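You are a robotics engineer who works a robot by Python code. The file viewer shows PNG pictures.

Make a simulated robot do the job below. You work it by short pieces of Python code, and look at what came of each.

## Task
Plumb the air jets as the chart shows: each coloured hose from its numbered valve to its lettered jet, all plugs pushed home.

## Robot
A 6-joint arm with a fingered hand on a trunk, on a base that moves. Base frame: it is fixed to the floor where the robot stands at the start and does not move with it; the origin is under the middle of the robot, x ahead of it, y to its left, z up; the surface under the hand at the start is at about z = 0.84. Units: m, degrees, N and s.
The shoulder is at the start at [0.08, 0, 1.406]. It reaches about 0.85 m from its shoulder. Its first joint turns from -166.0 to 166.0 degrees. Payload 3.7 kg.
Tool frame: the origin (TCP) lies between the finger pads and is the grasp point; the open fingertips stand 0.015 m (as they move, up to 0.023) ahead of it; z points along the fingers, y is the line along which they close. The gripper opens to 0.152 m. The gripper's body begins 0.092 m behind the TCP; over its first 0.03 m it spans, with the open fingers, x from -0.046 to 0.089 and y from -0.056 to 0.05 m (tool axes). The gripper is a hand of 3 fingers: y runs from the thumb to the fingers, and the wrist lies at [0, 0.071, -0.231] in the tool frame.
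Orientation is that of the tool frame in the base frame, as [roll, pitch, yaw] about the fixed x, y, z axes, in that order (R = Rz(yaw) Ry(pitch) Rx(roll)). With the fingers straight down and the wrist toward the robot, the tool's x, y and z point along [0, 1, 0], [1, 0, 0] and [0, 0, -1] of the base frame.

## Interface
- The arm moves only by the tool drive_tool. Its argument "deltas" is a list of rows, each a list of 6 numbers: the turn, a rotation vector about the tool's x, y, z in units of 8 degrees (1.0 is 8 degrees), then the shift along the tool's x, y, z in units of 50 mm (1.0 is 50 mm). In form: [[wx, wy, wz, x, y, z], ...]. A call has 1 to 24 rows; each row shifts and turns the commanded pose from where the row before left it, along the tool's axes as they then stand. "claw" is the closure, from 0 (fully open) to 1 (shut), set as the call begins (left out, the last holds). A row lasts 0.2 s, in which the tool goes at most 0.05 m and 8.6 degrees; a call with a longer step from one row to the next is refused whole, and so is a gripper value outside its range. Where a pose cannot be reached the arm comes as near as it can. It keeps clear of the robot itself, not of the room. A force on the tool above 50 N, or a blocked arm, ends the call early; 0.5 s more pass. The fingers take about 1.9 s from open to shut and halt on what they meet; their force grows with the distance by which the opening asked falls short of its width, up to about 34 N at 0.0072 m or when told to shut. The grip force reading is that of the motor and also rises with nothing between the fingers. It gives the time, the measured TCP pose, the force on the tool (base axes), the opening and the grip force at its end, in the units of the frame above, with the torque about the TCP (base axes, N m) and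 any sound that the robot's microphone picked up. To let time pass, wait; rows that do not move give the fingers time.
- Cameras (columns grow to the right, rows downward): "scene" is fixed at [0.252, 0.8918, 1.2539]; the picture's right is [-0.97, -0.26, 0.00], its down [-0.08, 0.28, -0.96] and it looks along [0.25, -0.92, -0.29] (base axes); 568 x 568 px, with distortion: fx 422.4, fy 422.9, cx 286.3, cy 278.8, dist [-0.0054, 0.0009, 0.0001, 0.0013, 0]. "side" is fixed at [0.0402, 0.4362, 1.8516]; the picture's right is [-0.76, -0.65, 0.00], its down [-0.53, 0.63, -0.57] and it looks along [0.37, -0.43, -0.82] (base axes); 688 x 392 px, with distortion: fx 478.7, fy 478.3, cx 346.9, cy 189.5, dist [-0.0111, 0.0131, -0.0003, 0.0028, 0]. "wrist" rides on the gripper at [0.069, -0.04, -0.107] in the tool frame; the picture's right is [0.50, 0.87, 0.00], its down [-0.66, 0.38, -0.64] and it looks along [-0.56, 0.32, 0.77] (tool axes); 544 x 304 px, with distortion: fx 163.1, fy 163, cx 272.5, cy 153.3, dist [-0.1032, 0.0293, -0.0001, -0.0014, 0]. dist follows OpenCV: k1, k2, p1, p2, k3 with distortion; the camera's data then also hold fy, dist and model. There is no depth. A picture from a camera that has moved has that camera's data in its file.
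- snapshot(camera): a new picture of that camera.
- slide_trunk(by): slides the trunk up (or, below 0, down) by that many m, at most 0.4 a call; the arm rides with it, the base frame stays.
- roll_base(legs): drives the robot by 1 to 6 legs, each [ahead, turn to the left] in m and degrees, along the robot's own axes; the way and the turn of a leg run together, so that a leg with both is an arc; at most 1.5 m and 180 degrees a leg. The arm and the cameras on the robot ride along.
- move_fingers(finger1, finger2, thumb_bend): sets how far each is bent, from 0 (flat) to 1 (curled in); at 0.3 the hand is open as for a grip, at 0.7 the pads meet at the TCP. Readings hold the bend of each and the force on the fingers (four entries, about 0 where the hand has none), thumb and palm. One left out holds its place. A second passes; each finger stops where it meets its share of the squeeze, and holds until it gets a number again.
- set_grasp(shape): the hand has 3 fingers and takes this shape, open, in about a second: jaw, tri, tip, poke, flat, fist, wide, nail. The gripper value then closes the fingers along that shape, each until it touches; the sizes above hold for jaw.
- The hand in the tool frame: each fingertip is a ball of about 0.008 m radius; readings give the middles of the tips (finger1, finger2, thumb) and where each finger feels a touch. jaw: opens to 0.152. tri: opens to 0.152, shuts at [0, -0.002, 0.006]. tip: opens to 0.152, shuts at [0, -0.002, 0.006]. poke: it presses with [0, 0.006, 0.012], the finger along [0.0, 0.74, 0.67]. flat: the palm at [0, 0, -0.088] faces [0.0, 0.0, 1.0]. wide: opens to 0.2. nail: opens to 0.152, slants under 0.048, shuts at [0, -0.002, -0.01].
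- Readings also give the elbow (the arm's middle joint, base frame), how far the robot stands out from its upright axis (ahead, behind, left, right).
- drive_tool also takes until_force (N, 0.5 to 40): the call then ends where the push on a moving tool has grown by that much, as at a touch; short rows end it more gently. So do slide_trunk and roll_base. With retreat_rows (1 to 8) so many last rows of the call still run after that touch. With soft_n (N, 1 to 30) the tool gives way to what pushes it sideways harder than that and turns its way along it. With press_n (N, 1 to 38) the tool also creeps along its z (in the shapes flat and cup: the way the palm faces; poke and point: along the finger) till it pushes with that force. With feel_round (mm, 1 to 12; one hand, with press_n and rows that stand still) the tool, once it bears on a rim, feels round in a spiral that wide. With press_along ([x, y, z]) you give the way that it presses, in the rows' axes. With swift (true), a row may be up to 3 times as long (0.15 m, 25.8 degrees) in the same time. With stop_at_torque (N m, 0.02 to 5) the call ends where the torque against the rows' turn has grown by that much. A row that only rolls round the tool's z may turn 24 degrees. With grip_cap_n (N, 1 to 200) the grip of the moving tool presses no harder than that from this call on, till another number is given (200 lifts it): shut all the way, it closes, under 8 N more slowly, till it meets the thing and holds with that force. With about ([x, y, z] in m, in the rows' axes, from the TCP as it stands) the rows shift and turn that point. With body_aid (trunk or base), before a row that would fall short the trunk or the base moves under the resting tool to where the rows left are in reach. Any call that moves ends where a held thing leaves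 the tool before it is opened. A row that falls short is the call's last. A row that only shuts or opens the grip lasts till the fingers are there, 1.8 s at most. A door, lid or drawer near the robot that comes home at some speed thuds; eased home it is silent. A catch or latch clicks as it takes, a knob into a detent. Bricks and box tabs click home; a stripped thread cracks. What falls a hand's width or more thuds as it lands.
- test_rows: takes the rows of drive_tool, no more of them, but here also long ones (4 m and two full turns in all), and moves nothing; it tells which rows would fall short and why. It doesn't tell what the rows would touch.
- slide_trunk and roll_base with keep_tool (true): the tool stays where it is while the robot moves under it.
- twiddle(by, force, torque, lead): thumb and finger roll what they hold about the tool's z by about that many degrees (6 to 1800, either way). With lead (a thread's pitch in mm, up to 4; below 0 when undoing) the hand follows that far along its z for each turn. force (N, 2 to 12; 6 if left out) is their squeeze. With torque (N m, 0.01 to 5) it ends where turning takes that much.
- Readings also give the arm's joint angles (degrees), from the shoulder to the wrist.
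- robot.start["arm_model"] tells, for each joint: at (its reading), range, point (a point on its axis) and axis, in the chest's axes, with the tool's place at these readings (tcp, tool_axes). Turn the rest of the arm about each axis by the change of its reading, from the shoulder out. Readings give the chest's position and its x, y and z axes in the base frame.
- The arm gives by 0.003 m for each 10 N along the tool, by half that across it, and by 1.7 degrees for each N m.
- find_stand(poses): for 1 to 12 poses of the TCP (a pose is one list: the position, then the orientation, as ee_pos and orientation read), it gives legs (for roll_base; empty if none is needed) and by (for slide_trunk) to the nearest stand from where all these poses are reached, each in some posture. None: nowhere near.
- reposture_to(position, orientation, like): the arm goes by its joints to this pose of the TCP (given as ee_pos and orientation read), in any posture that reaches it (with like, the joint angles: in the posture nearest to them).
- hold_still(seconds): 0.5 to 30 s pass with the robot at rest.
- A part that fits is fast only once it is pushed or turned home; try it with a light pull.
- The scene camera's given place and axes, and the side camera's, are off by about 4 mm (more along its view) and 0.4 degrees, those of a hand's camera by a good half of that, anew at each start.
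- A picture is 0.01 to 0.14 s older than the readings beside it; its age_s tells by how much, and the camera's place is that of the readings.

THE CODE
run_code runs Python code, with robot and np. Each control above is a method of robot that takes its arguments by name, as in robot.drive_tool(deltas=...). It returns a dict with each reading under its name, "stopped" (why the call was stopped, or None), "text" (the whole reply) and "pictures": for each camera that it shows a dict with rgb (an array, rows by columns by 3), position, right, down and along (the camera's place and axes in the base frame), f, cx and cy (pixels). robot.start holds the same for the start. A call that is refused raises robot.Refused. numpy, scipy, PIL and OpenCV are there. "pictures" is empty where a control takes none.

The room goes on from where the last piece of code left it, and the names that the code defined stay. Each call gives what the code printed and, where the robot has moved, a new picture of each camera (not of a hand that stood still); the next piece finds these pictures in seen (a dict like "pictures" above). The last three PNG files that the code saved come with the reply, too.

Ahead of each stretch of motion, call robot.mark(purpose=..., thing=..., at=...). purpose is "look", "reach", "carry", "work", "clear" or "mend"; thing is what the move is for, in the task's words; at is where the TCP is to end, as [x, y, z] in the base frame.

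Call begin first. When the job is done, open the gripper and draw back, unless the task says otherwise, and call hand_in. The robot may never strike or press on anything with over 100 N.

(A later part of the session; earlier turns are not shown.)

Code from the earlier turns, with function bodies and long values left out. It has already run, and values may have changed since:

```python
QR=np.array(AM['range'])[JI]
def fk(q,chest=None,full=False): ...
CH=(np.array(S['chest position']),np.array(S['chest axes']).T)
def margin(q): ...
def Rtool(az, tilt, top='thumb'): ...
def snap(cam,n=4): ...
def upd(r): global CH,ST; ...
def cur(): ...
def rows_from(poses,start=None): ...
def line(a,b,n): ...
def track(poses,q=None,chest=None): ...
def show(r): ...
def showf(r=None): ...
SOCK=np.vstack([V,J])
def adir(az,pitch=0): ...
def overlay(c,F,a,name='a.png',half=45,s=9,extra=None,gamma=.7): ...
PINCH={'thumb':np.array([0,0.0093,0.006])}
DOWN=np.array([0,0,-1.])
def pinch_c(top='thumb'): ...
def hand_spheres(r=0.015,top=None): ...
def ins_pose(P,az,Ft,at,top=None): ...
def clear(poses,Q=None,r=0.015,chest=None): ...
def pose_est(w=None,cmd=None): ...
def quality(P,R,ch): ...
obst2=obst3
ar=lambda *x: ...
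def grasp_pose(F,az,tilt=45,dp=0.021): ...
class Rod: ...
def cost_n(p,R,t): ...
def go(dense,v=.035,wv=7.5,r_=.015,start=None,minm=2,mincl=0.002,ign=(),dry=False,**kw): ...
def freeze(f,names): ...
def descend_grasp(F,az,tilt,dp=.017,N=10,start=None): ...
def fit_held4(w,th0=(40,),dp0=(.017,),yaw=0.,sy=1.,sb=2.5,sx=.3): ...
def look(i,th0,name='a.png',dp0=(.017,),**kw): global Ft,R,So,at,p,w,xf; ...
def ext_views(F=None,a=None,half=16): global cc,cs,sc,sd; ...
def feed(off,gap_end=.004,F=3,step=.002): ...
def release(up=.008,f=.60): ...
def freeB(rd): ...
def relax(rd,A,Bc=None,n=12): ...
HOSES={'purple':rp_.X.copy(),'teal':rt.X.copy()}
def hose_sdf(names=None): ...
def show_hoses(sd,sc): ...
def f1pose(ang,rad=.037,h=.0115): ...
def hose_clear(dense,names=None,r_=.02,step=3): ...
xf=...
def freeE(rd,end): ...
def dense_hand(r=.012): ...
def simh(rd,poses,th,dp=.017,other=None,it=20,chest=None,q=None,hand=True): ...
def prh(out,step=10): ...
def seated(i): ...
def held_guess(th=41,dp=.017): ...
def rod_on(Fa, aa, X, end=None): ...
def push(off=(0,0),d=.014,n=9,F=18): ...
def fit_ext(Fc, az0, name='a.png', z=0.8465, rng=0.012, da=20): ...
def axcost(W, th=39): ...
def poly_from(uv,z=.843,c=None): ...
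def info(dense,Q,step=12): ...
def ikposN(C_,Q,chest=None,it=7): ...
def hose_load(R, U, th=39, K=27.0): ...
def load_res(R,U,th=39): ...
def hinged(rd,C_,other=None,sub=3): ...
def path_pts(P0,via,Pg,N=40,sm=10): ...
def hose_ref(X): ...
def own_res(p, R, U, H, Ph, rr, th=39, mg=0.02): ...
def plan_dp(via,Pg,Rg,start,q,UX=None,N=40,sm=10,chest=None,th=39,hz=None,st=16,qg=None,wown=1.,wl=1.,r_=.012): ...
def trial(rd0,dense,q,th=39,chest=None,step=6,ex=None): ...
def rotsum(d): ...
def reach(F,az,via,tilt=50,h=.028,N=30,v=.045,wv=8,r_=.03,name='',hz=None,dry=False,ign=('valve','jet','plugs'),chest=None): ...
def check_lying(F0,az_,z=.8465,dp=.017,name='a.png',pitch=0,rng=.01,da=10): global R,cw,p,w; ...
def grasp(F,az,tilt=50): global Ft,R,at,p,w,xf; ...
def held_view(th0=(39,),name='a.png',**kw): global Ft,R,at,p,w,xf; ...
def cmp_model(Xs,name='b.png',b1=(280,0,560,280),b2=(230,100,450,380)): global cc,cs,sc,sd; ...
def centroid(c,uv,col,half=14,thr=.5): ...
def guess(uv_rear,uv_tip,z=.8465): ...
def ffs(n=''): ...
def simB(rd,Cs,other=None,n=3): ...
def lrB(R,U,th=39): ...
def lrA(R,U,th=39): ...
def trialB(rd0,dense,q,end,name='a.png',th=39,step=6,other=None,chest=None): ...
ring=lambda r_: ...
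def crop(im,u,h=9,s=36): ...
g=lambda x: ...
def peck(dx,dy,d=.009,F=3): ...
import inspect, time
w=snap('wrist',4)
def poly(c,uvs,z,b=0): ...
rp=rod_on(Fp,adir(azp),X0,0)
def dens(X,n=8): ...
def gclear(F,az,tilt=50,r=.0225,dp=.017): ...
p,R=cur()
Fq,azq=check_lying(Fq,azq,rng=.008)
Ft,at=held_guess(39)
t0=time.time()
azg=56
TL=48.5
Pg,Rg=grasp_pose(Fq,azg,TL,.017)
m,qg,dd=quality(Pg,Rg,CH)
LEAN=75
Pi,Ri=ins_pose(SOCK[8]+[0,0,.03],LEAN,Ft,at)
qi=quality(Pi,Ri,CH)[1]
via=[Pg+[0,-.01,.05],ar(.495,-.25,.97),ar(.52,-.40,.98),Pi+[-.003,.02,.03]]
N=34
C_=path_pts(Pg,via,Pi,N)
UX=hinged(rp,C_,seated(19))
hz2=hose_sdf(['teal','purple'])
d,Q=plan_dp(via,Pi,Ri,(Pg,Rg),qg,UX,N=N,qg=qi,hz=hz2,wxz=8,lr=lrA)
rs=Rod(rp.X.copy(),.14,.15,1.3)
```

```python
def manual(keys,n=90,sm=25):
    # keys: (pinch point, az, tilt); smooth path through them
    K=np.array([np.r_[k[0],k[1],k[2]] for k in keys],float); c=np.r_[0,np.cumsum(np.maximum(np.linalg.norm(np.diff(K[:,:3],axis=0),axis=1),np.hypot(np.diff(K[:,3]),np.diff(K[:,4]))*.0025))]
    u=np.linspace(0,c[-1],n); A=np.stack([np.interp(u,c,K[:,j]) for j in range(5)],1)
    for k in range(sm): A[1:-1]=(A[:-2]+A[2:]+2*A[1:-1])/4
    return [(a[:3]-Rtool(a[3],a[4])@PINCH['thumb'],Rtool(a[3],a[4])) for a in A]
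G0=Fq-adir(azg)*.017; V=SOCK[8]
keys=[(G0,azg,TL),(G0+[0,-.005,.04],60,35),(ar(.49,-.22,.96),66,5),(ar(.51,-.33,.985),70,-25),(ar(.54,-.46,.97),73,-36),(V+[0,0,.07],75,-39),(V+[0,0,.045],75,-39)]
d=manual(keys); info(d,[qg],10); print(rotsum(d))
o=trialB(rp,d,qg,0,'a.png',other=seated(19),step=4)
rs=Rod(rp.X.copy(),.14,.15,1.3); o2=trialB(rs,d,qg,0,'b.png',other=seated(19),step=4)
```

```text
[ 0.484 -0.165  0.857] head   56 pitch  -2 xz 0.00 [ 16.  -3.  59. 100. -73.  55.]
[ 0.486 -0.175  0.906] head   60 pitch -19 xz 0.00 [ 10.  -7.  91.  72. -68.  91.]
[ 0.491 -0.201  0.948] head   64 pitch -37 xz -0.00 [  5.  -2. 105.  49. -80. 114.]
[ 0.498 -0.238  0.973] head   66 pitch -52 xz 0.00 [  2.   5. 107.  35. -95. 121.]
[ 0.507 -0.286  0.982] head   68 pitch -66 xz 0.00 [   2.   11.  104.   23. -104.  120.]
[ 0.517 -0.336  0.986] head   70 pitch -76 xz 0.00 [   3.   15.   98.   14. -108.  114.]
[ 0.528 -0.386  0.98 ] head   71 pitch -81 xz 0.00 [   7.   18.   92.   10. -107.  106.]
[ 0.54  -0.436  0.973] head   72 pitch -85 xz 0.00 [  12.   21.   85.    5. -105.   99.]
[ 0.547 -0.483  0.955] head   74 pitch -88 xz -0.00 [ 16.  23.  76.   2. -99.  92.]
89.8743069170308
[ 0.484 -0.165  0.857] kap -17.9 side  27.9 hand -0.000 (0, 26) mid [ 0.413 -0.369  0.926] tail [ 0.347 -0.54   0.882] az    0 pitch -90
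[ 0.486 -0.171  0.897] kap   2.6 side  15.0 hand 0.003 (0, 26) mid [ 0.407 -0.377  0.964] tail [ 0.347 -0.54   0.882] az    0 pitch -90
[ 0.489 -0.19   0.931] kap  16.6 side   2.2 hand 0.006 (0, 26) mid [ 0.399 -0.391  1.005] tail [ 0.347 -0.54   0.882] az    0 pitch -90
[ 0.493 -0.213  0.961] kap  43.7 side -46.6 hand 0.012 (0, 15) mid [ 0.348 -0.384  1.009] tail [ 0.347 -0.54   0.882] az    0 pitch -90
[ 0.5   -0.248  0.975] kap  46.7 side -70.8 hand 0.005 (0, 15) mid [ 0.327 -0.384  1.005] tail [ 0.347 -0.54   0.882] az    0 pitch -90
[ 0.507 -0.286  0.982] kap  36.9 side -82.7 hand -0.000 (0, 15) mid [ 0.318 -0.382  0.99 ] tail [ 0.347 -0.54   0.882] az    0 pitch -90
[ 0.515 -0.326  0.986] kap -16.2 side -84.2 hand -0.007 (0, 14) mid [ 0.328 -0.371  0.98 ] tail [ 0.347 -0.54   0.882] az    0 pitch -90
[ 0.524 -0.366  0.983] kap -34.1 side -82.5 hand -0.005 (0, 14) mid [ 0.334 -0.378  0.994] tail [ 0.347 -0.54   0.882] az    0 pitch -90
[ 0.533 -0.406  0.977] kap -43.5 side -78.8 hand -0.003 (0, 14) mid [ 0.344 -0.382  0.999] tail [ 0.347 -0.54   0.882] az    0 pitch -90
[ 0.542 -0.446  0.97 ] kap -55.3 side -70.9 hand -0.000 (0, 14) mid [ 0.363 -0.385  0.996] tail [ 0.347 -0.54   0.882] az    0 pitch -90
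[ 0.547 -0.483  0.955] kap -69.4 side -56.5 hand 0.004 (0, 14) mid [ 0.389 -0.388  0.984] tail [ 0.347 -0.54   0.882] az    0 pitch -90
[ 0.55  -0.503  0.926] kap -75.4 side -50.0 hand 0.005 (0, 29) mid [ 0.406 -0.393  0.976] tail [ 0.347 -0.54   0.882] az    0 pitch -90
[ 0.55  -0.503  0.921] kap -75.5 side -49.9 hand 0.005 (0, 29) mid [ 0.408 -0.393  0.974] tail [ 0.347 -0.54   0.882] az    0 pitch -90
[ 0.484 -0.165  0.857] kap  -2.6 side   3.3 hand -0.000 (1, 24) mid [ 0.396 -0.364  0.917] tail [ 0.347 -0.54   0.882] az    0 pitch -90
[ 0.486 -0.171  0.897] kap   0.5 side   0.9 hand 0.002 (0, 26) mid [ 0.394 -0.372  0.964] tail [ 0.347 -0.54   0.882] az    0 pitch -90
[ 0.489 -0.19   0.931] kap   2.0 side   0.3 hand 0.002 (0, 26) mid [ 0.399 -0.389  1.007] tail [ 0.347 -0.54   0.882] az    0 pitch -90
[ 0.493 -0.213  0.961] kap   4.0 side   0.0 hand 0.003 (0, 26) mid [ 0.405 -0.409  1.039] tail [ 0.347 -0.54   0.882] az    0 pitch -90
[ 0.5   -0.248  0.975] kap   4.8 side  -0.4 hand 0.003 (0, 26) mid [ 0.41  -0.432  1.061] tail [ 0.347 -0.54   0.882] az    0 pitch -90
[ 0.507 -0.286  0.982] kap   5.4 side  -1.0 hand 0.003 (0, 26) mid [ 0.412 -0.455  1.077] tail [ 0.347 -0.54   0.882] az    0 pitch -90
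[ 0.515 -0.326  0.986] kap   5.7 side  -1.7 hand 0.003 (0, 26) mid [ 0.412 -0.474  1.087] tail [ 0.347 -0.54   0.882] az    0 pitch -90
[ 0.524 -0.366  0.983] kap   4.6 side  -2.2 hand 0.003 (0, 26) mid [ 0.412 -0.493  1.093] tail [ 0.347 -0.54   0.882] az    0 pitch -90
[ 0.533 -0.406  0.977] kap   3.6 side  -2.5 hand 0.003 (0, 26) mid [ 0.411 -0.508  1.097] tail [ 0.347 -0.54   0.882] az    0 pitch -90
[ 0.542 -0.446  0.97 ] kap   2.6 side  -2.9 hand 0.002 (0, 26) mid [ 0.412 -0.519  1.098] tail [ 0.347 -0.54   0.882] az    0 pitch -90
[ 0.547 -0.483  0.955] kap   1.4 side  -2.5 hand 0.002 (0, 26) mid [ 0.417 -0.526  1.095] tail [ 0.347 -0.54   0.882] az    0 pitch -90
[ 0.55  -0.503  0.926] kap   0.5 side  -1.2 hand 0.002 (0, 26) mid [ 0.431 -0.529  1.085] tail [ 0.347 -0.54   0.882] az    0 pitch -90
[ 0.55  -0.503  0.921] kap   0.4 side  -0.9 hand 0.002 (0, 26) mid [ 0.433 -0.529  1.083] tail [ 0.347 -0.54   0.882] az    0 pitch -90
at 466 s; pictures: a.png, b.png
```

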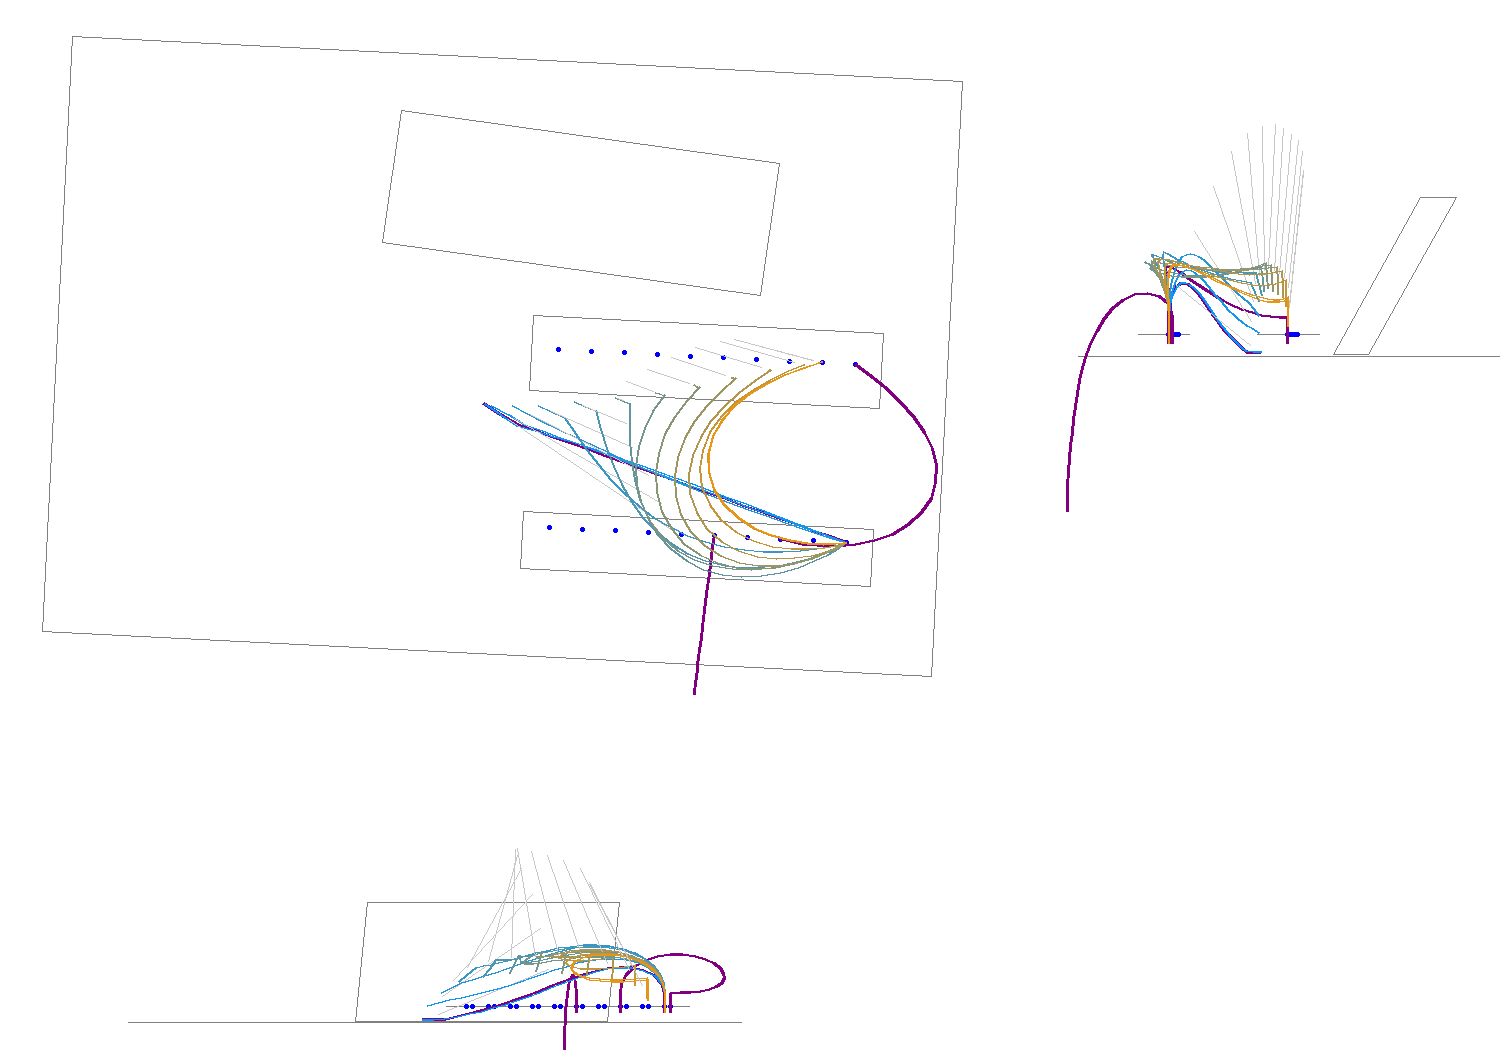

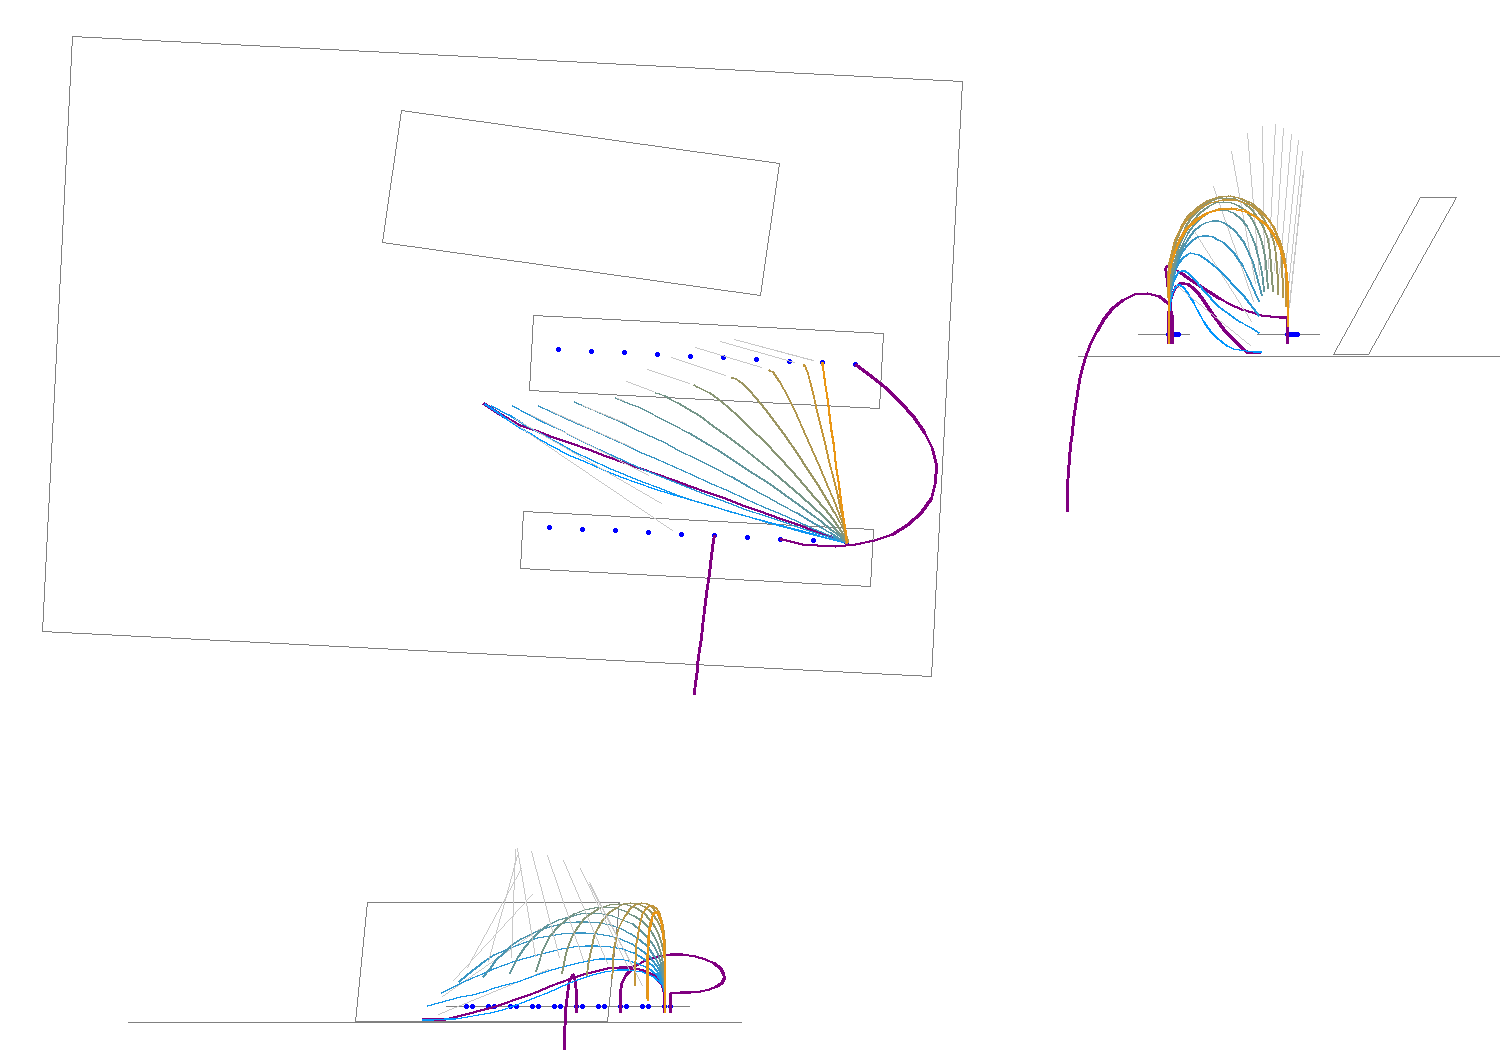

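```python
for nm,keys in (('a.png',[(G0,azg,TL),(G0+[-.012,.005,.05],72,40),(ar(.44,-.17,.98),95,20),(ar(.44,-.27,1.0),105,-10),(ar(.49,-.42,1.0),105,-32),(V+[0,0,.09],98,-39),(V+[0,0,.045],95,-39)]),
                ('b.png',[(G0,azg,TL),(G0+[-.005,0,.05],70,38),(ar(.475,-.20,.97),92,10),(ar(.49,-.31,.99),102,-18),(ar(.53,-.45,.98),102,-35),(V+[0,0,.075],97,-39),(V+[0,0,.045],95,-39)])):
    d=manual(keys); print(rotsum(d),min(margin(x) for x in track(d[::4],q=qg)))
    o=trialB(rp,d,qg,0,nm,other=seated(19),step=4)
    rs=Rod(rp.X.copy(),.14,.15,1.3); o2=simh(rs,d[::2],39,q=qg,other=seated(19)); print([(round(x[3]),round(x[4])) for x in o2[::3]])
```

```text
113.59792610916752 -11.183238988295031
[ 0.484 -0.165  0.857] kap -17.9 side  27.9 hand -0.000 (0, 26) mid [ 0.413 -0.369  0.926] tail [ 0.347 -0.54   0.882] az    0 pitch -90
[ 0.472 -0.16   0.906] kap   1.4 side   1.3 hand 0.002 (0, 26) mid [ 0.402 -0.372  0.96 ] tail [ 0.347 -0.54   0.882] az    0 pitch -90
[ 0.455 -0.162  0.952] kap  21.9 side -15.8 hand 0.007 (0, 26) mid [ 0.395 -0.382  0.994] tail [ 0.347 -0.54   0.882] az    0 pitch -90
[ 0.441 -0.179  0.988] kap  38.6 side -11.2 hand 0.011 (0, 26) mid [ 0.412 -0.406  1.025] tail [ 0.347 -0.54   0.882] az    0 pitch -90
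[ 0.439 -0.222  1.   ] kap  68.6 side  25.2 hand 0.017 (0, 3) mid [ 0.468 -0.444  1.014] tail [ 0.347 -0.54   0.882] az    0 pitch -90
[ 0.442 -0.27   1.005] kap  77.9 side  37.3 hand 0.014 (0, 2) mid [ 0.49  -0.48   1.009] tail [ 0.347 -0.54   0.882] az    0 pitch -90
[ 0.456 -0.317  1.005] kap  79.6 side  42.1 hand 0.012 (0, 2) mid [ 0.502 -0.521  1.004] tail [ 0.347 -0.54   0.882] az    0 pitch -90
[ 0.472 -0.364  1.003] kap  81.6 side  40.1 hand 0.012 (0, 2) mid [ 0.502 -0.564  1.   ] tail [ 0.347 -0.54   0.882] az    0 pitch -90
[ 0.49  -0.411  0.999] kap  85.0 side  30.3 hand 0.013 (0, 1) mid [ 0.489 -0.608  0.996] tail [ 0.347 -0.54   0.882] az    0 pitch -90
[ 0.514 -0.453  0.986] kap  88.7 side  12.7 hand 0.015 (0, 0) mid [ 0.467 -0.642  0.991] tail [ 0.347 -0.54   0.882] az    0 pitch -90
[ 0.537 -0.49   0.967] kap  89.1 side  -7.3 hand 0.015 (0, 12) mid [ 0.447 -0.663  0.986] tail [ 0.347 -0.54   0.882] az    0 pitch -90
[ 0.546 -0.503  0.927] kap  89.4 side -13.1 hand 0.015 (0, 12) mid [ 0.443 -0.667  0.976] tail [ 0.347 -0.54   0.882] az    0 pitch -90
[ 0.546 -0.503  0.921] kap  89.5 side -13.1 hand 0.016 (0, 12) mid [ 0.444 -0.667  0.974] tail [ 0.347 -0.54   0.882] az    0 pitch -90
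[(-3, 3), (0, 0), (1, 0), (4, -1), (5, -2), (5, -2), (5, -3), (5, -3), (4, -3), (4, -3), (3, -4), (2, -4), (1, -4), (0, -4), (0, -3)]
107.16732978613716 -5.510033675747692
[ 0.484 -0.165  0.857] kap -17.9 side  27.9 hand -0.000 (0, 26) mid [ 0.413 -0.369  0.926] tail [ 0.347 -0.54   0.882] az    0 pitch -90
[ 0.48  -0.165  0.901] kap   0.7 side   3.4 hand 0.002 (0, 26) mid [ 0.406 -0.374  0.961] tail [ 0.347 -0.54   0.882] az    0 pitch -90
[ 0.478 -0.177  0.939] kap  17.5 side -16.2 hand 0.006 (0, 26) mid [ 0.402 -0.388  0.998] tail [ 0.347 -0.54   0.882] az    0 pitch -90
[ 0.476 -0.196  0.971] kap  28.6 side -60.7 hand 0.008 (0, 15) mid [ 0.361 -0.389  1.018] tail [ 0.347 -0.54   0.882] az    0 pitch -90
[ 0.48  -0.232  0.985] kap  33.5 side -79.3 hand -0.001 (0, 14) mid [ 0.324 -0.37   0.967] tail [ 0.347 -0.54   0.882] az    0 pitch -90
[ 0.485 -0.275  0.991] kap -31.4 side -47.2 hand -0.003 (0, 12) mid [ 0.335 -0.36   0.951] tail [ 0.347 -0.54   0.882] az    0 pitch -90
[ 0.493 -0.317  0.993] kap -42.6 side -45.8 hand -0.002 (0, 12) mid [ 0.325 -0.367  0.959] tail [ 0.347 -0.54   0.882] az    0 pitch -90
[ 0.505 -0.36   0.989] kap -50.2 side -62.2 hand -0.001 (0, 13) mid [ 0.318 -0.381  0.983] tail [ 0.347 -0.54   0.882] az    0 pitch -90
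[ 0.517 -0.403  0.985] kap -69.1 side -52.4 hand 0.004 (0, 13) mid [ 0.332 -0.384  0.995] tail [ 0.347 -0.54   0.882] az    0 pitch -90
[ 0.529 -0.445  0.977] kap -81.0 side -34.2 hand 0.005 (0, 29) mid [ 0.358 -0.384  0.991] tail [ 0.347 -0.54   0.882] az    0 pitch -90
[ 0.54  -0.484  0.959] kap -86.5 side -21.6 hand 0.002 (0, 29) mid [ 0.388 -0.388  0.985] tail [ 0.347 -0.54   0.882] az    0 pitch -90
[ 0.546 -0.502  0.927] kap -82.4 side -36.1 hand -0.001 (0, 29) mid [ 0.398 -0.401  1.   ] tail [ 0.347 -0.54   0.882] az    0 pitch -90
[ 0.546 -0.503  0.921] kap -78.2 side -37.9 hand -0.001 (0, 29) mid [ 0.4   -0.407  1.012] tail [ 0.347 -0.54   0.882] az    0 pitch -90
[(-3, 3), (0, 1), (1, 0), (3, -1), (5, -2), (5, -3), (5, -3), (5, -4), (5, -4), (4, -4), (3, -4), (2, -4), (1, -4), (0, -3), (0, -2)]
at 466 s; pictures: a.png, b.png
```

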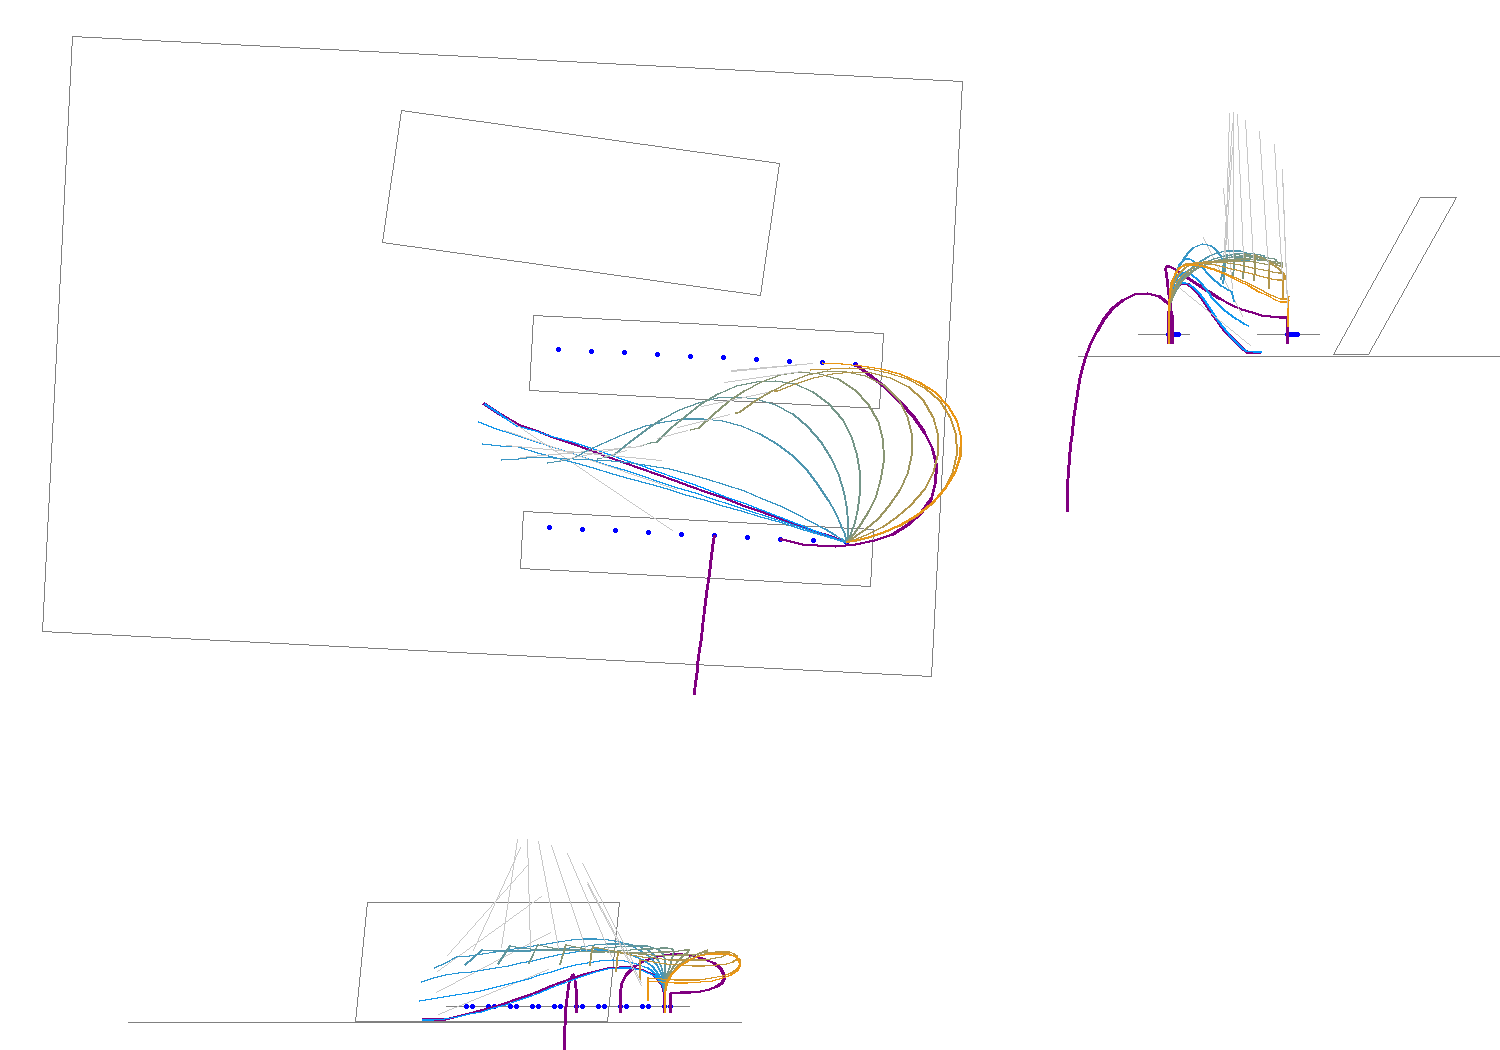

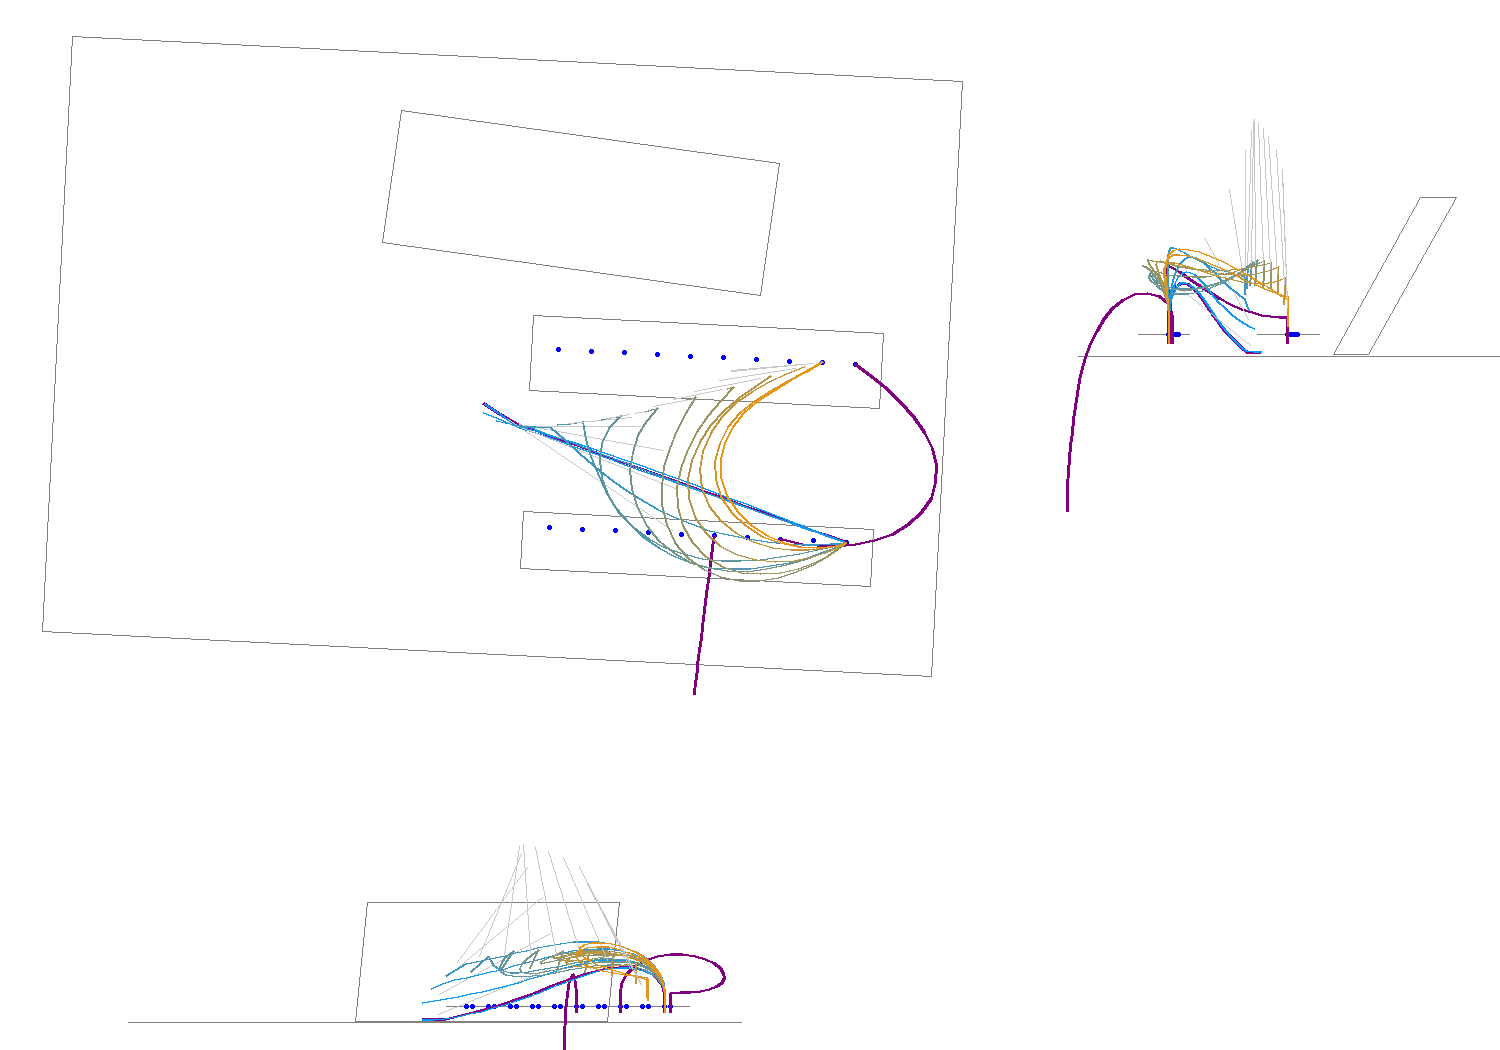

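```python
print(QR)
def keysA(G0,azg,TL): return [(G0,azg,TL),(G0+[-.015,.004,.045],74,44),(ar(.44,-.17,.94),92,32),(ar(.45,-.26,.955),94,10),(ar(.49,-.38,.965),90,-22),(V+[-.005,.01,.08],86,-37),(V+[0,0,.045],85,-39)]
d=manual(keysA(G0,azg,TL)); info(d,[qg],8); print(rotsum(d),min(margin(x) for x in track(d[::4],q=qg)),clear(d[::3],track(d[::3],q=qg),.016))
o=trialB(rp,d,qg,0,'a.png',other=seated(19),step=4)
rs=Rod(rp.X.copy(),.14,.15,1.3); o2=simh(rs,d[::2],39,q=qg,other=seated(19)); print([(round(x[3]),round(x[4])) for x in o2[::3]])
p,R=cur(); pc=p+R@PINCH['thumb']
ks=[(pc,49,-5),(pc+[-.001,-.001,.006],50,0),(G0+[0,0,.008],54,25),(G0+[0,0,.008],azg,TL)]
dd=manual(ks,40,6); dd[0]=(p,R); go(dd,.02,6,r_=.019,ign=('table',),dry=True); print(hose_clear(dd,r_=.019,step=8))
```

```text
[[-164.  164.]
 [ -66.  124.]
 [   2.  147.]
 [-164.  164.]
 [-115.   55.]
 [-172.  172.]]
[ 0.484 -0.165  0.857] head   56 pitch  -2 xz 0.00 [ 16.  -3.  59. 100. -73.  55.]
[ 0.469 -0.162  0.899] head   72 pitch  -7 xz 0.00 [ 17.  -2.  74.  85. -85.  72.]
[ 0.45  -0.167  0.935] head   86 pitch -15 xz -0.00 [ 14.  -0.  87.  75. -98.  85.]
[ 0.443 -0.195  0.954] head   92 pitch -25 xz 0.00 [  14.    1.   97.   66. -106.   91.]
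[ 0.448 -0.236  0.961] head   93 pitch -36 xz -0.00 [  14.    2.  102.   57. -111.   93.]
[ 0.458 -0.277  0.965] head   93 pitch -47 xz 0.00 [  14.    4.  106.   47. -114.   93.]
[ 0.472 -0.318  0.967] head   91 pitch -58 xz 0.00 [  13.    6.  106.   35. -115.   92.]
[ 0.486 -0.359  0.968] head   90 pitch -69 xz 0.00 [  12.    8.  104.   23. -115.   89.]
[ 0.503 -0.399  0.966] head   89 pitch -76 xz 0.00 [  13.   11.   99.   15. -112.   85.]
[ 0.52  -0.44   0.962] head   87 pitch -81 xz -0.00 [  16.   15.   93.   10. -109.   82.]
[ 0.537 -0.479  0.955] head   86 pitch -86 xz -0.00 [  18.   18.   84.    5. -104.   79.]
[ 0.547 -0.501  0.926] head   85 pitch -89 xz 0.00 [ 18.  21.  73.   1. -94.  79.]
110.64453359446762 -0.33922561304993337 {'table': (-0.0024, 0, 0), 'valve': (0.0063, 1, 2), 'jet': (0.0248, 0, 7), 'chart': (0.0565, 29, 13), 'plugs': (0.0064, 0, 15)}
[ 0.484 -0.165  0.857] kap -17.9 side  27.9 hand -0.000 (0, 26) mid [ 0.413 -0.369  0.926] tail [ 0.347 -0.54   0.882] az    0 pitch -90
[ 0.469 -0.162  0.899] kap  -3.7 side   2.4 hand -0.000 (1, 24) mid [ 0.404 -0.373  0.956] tail [ 0.347 -0.54   0.882] az    0 pitch -90
[ 0.45  -0.167  0.935] kap   2.4 side -16.9 hand 0.003 (0, 26) mid [ 0.394 -0.383  0.993] tail [ 0.347 -0.54   0.882] az    0 pitch -90
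[ 0.443 -0.195  0.954] kap   4.5 side  -3.4 hand 0.003 (0, 26) mid [ 0.416 -0.411  1.025] tail [ 0.347 -0.54   0.882] az    0 pitch -90
[ 0.448 -0.236  0.961] kap  42.2 side  39.9 hand 0.013 (0, 3) mid [ 0.478 -0.452  1.002] tail [ 0.347 -0.54   0.882] az    0 pitch -90
[ 0.458 -0.277  0.965] kap  56.6 side  50.7 hand 0.011 (0, 3) mid [ 0.496 -0.487  0.997] tail [ 0.347 -0.54   0.882] az    0 pitch -90
[ 0.472 -0.318  0.967] kap  66.0 side  54.7 hand 0.010 (0, 3) mid [ 0.505 -0.524  0.993] tail [ 0.347 -0.54   0.882] az    0 pitch -90
[ 0.486 -0.359  0.968] kap  72.4 side  53.6 hand 0.010 (0, 2) mid [ 0.504 -0.562  0.989] tail [ 0.347 -0.54   0.882] az    0 pitch -90
[ 0.503 -0.399  0.966] kap  78.0 side  46.6 hand 0.011 (0, 2) mid [ 0.494 -0.6    0.986] tail [ 0.347 -0.54   0.882] az    0 pitch -90
[ 0.52  -0.44   0.962] kap  84.3 side  33.5 hand 0.013 (0, 1) mid [ 0.475 -0.633  0.983] tail [ 0.347 -0.54   0.882] az    0 pitch -90
[ 0.537 -0.479  0.955] kap  88.7 side  16.2 hand 0.015 (0, 1) mid [ 0.454 -0.657  0.982] tail [ 0.347 -0.54   0.882] az    0 pitch -90
[ 0.547 -0.501  0.926] kap  90.3 side   3.8 hand 0.016 (0, 0) mid [ 0.444 -0.666  0.976] tail [ 0.347 -0.54   0.882] az    0 pitch -90
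[ 0.548 -0.503  0.921] kap  90.4 side   2.7 hand 0.017 (0, 0) mid [ 0.444 -0.667  0.974] tail [ 0.347 -0.54   0.882] az    0 pitch -90
[(-3, 3), (-1, 0), (0, 0), (1, -1), (1, 0), (0, 1), (0, 1), (0, 1), (1, 0), (1, 0), (2, -1), (1, -1), (1, -2), (1, -2), (1, -2)]
rows 10 margin 31.4 step 11.9 q3min 62 {'table': (0.0045, 9, 0), 'valve': (0.0002, 0, 1), 'jet': (0.0293, 9, 6), 'plugs': (0.0121, 9, 15)} qend [ 16.  -4.  63.  99. -72.  57.]
NOT DRIVEN {'valve': (0.0002, 0, 1)}
[(0.004, 4), (0.007, 4), (0.006, 0), (0.005, 0), (0.005, 0), (0.004, 8)]
at 466 s; pictures: a.png
```

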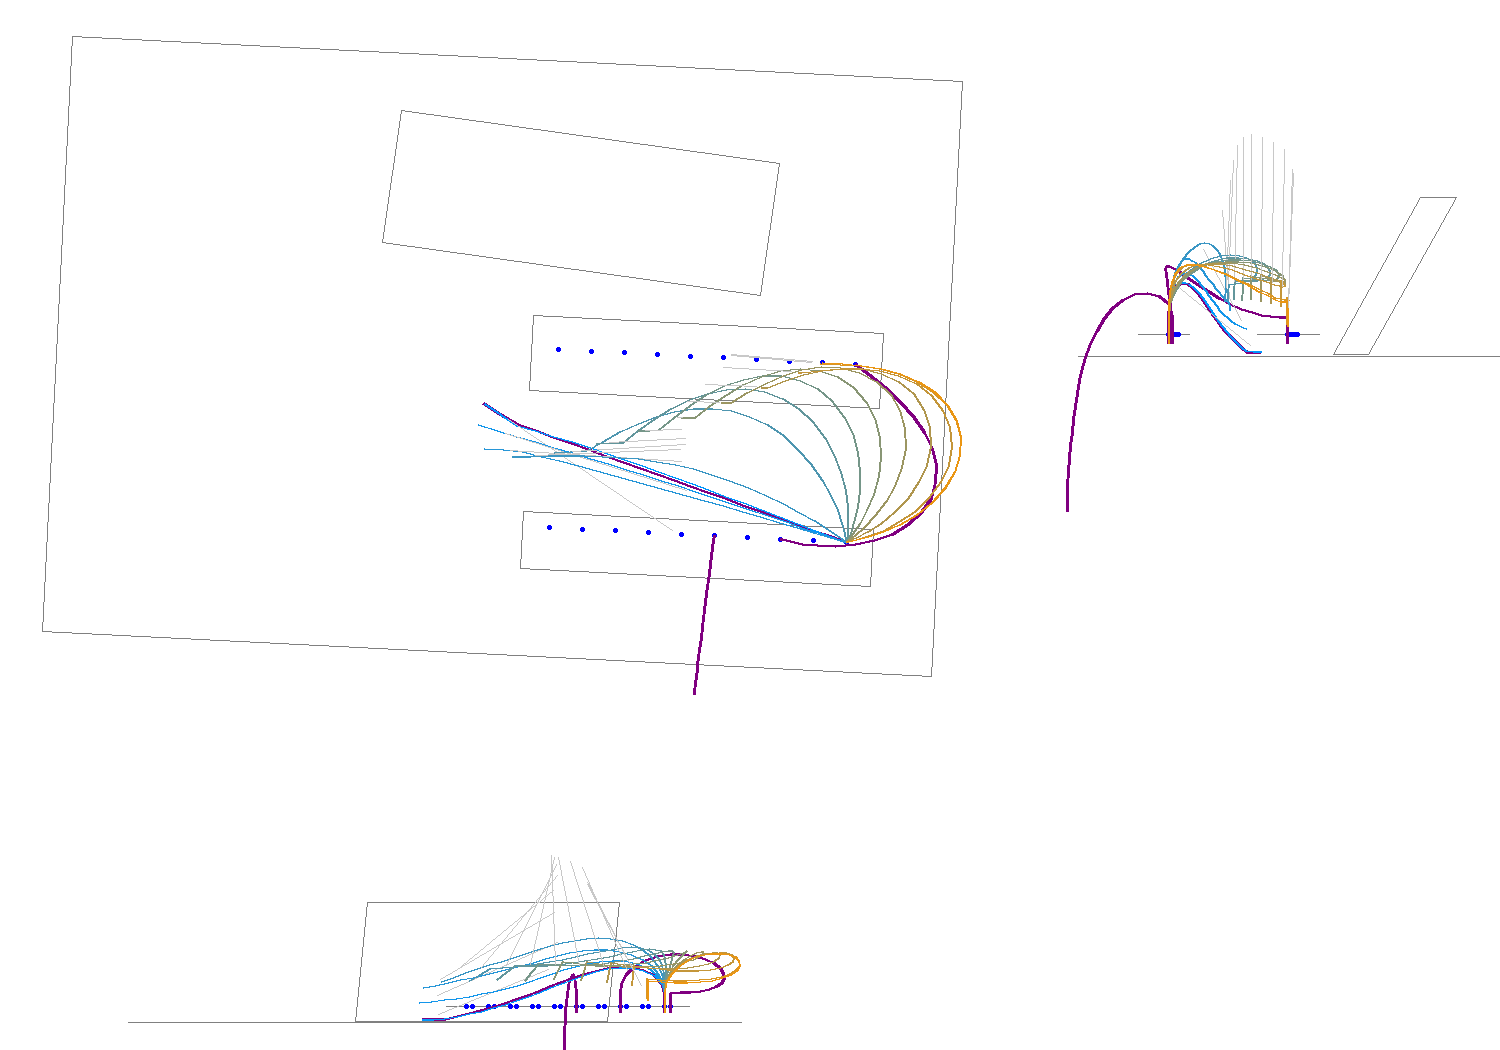

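```python
robot.mark(purpose='reach',thing='free pink plug',at=[float(v) for v in Pg])
r=go(dd,.02,6,r_=.019,ign=('table','valve')); showf()
Fq,azq=check_lying(Fq,azq,rng=.008)
```

```text
rows 10 margin 31.4 step 11.9 q3min 62 {'table': (0.0045, 9, 0), 'valve': (0.0002, 0, 1), 'jet': (0.0293, 9, 6), 'plugs': (0.0121, 9, 15)} qend [ 16.  -4.  63.  99. -72.  57.]
t 468.5 stop None pos [0.4831, -0.1627, 0.8604] rpy [-131.6, 0.3, -34.0] F [0.4, 0.2, -0.2] w 0.037 ff 0.0 q [15.8, -4.0, 0.0, 61.5, 99.8, -72.1, 56.5] chest [0.074, -0.2965, 1.4746]
bend [0.65, 0.65, 1.0] forces [0.0, 0.0, 0.0, 0.0, 0.0, 0.1] tips [[0.0158, 0.0085, 0.0058], [-0.0154, 0.0089, 0.0064], [-0.0004, 0.0282, -0.0399]] {}
plug [ 0.4914 -0.1477  0.8465] az 60.5 score 0.50 | hand az 55.7; tips behind front 18.4, side -0.6, above axis 3.4 mm
at 468 s; pictures: scene, wrist, side, a.png
```

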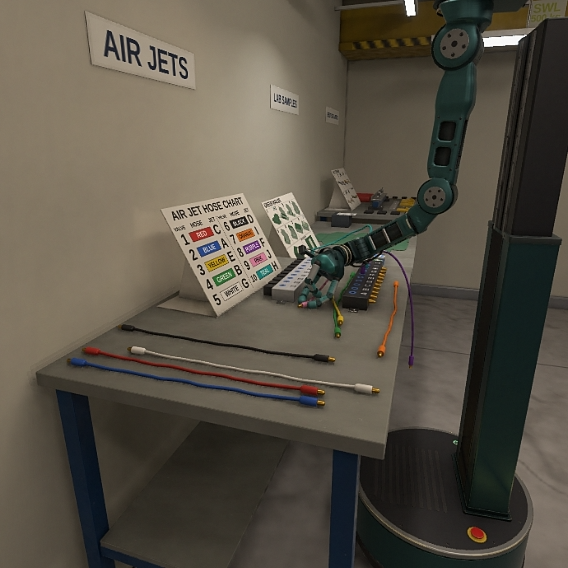

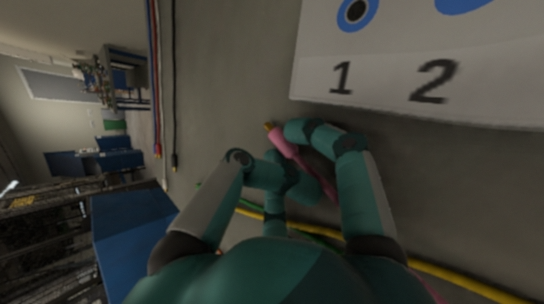

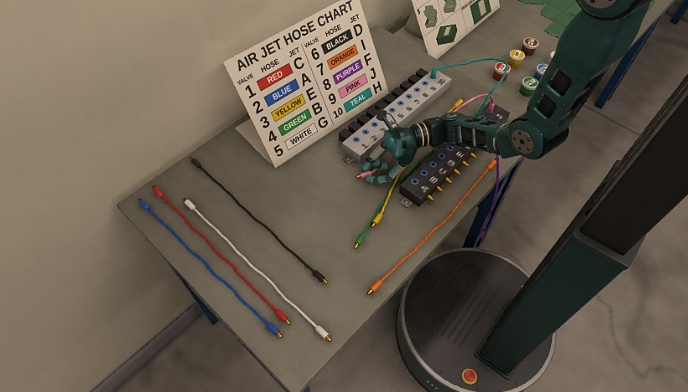

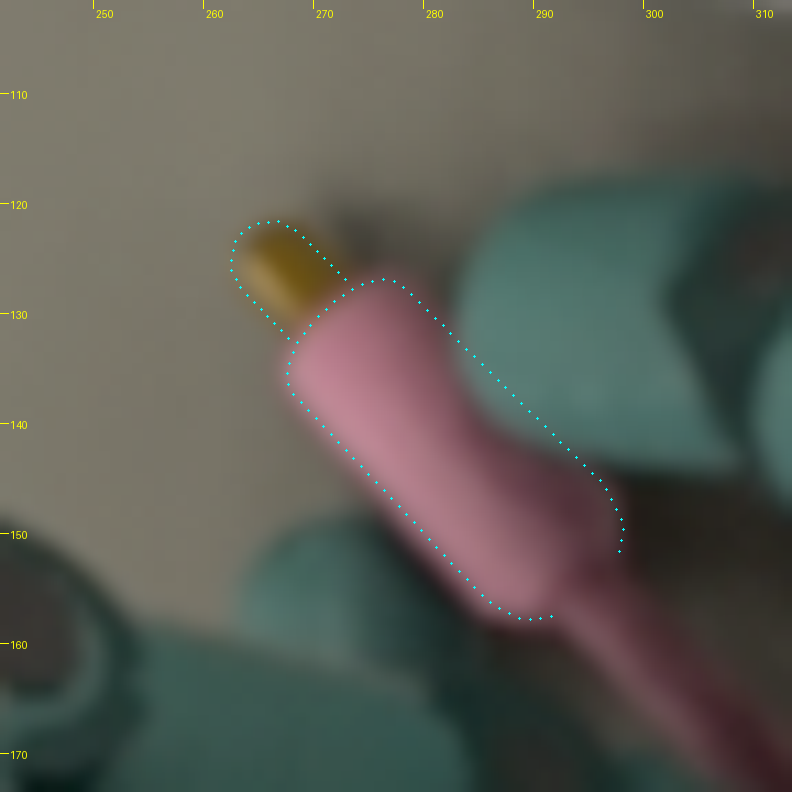

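```python
def press_pinch(F,az,tilt,N=10,move=True,dp0=.017):
    global Ft,at,xf,p,R,w
    if move:
        Pg,Rg=grasp_pose(F,az,tilt,dp0); Pg[2]=min(p[2],Pg[2]+.004)
        r=upd(robot.drive_tool(deltas=rows_from(line((p,R),(Pg,Rg),2),(p,R))))
    r=upd(robot.drive_tool(deltas=[[0]*6]*4,press_n=N,press_along=[float(v) for v in cur()[1].T@DOWN])); show(r); showf()
    F2,az2=check_lying(F,az,name='b.png',rng=.004); pc=p+R@pinch_c(); dp=(F2-pc)@adir(az2); side=(pc-F2)@np.cross([0,0,1],adir(az2))
    if not(.0125<dp<.0205) or abs(side)>.004: print('NOT PINCHED'); return None
    r=upd(robot.move_fingers(finger1=1,finger2=1)); showf()
    w=snap('wrist',6); Ft,at,xf,s_,c=fit_held4(w,th0=(39,),dp0=(dp,)); print(np.round(xf,1),round(s_,2)); overlay(c,Ft,at,'a.png',half=36,s=12,gamma=.55); p,R=pose_est(w); return r
r=press_pinch(Fq,58.5,49)
```

```text
t 470.5 stop None pos [0.481, -0.1647, 0.8599] rpy [-130.7, -0.4, -31.3] F [-1.2, -0.6, 11.4] w 0.0378 ff 6.3 q [17.2, -1.7, 0.0, 57.4, 98.6, -76.3, 54.4] chest [0.0719, -0.2978, 1.4743]
bend [0.66, 0.66, 1.0] forces [5.3, 7.4, 0.1, 0.0, 0.0, 0.0] tips [[0.0141, 0.0078, 0.0059], [-0.0138, 0.0076, 0.0074], [-0.0004, 0.0282, -0.0399]] {'touch': [[0.0141, 0.014, 0.0121], [-0.0157, 0.0147, 0.0114], None]}
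plug [ 0.4909 -0.1478  0.8465] az 60.3 score 0.50 | hand az 59.1; tips behind front 19.4, side -0.4, above axis 2.9 mm
bend [0.67, 0.68, 1.0] forces [17.8, 18.9, 0.0, 0.1, 0.0, 0.0] tips [[0.0127, 0.007, 0.005], [-0.0125, 0.0069, 0.0051], [-0.0004, 0.0282, -0.0399]] {'touch': [[0.0076, 0.0083, 0.0064], [-0.0079, 0.0086, 0.0069], None]}
[37.  19.2 -0.8 -0.6 -0.1] 0.51
at 471 s; pictures: scene, wrist, side, b.png, a.png
```

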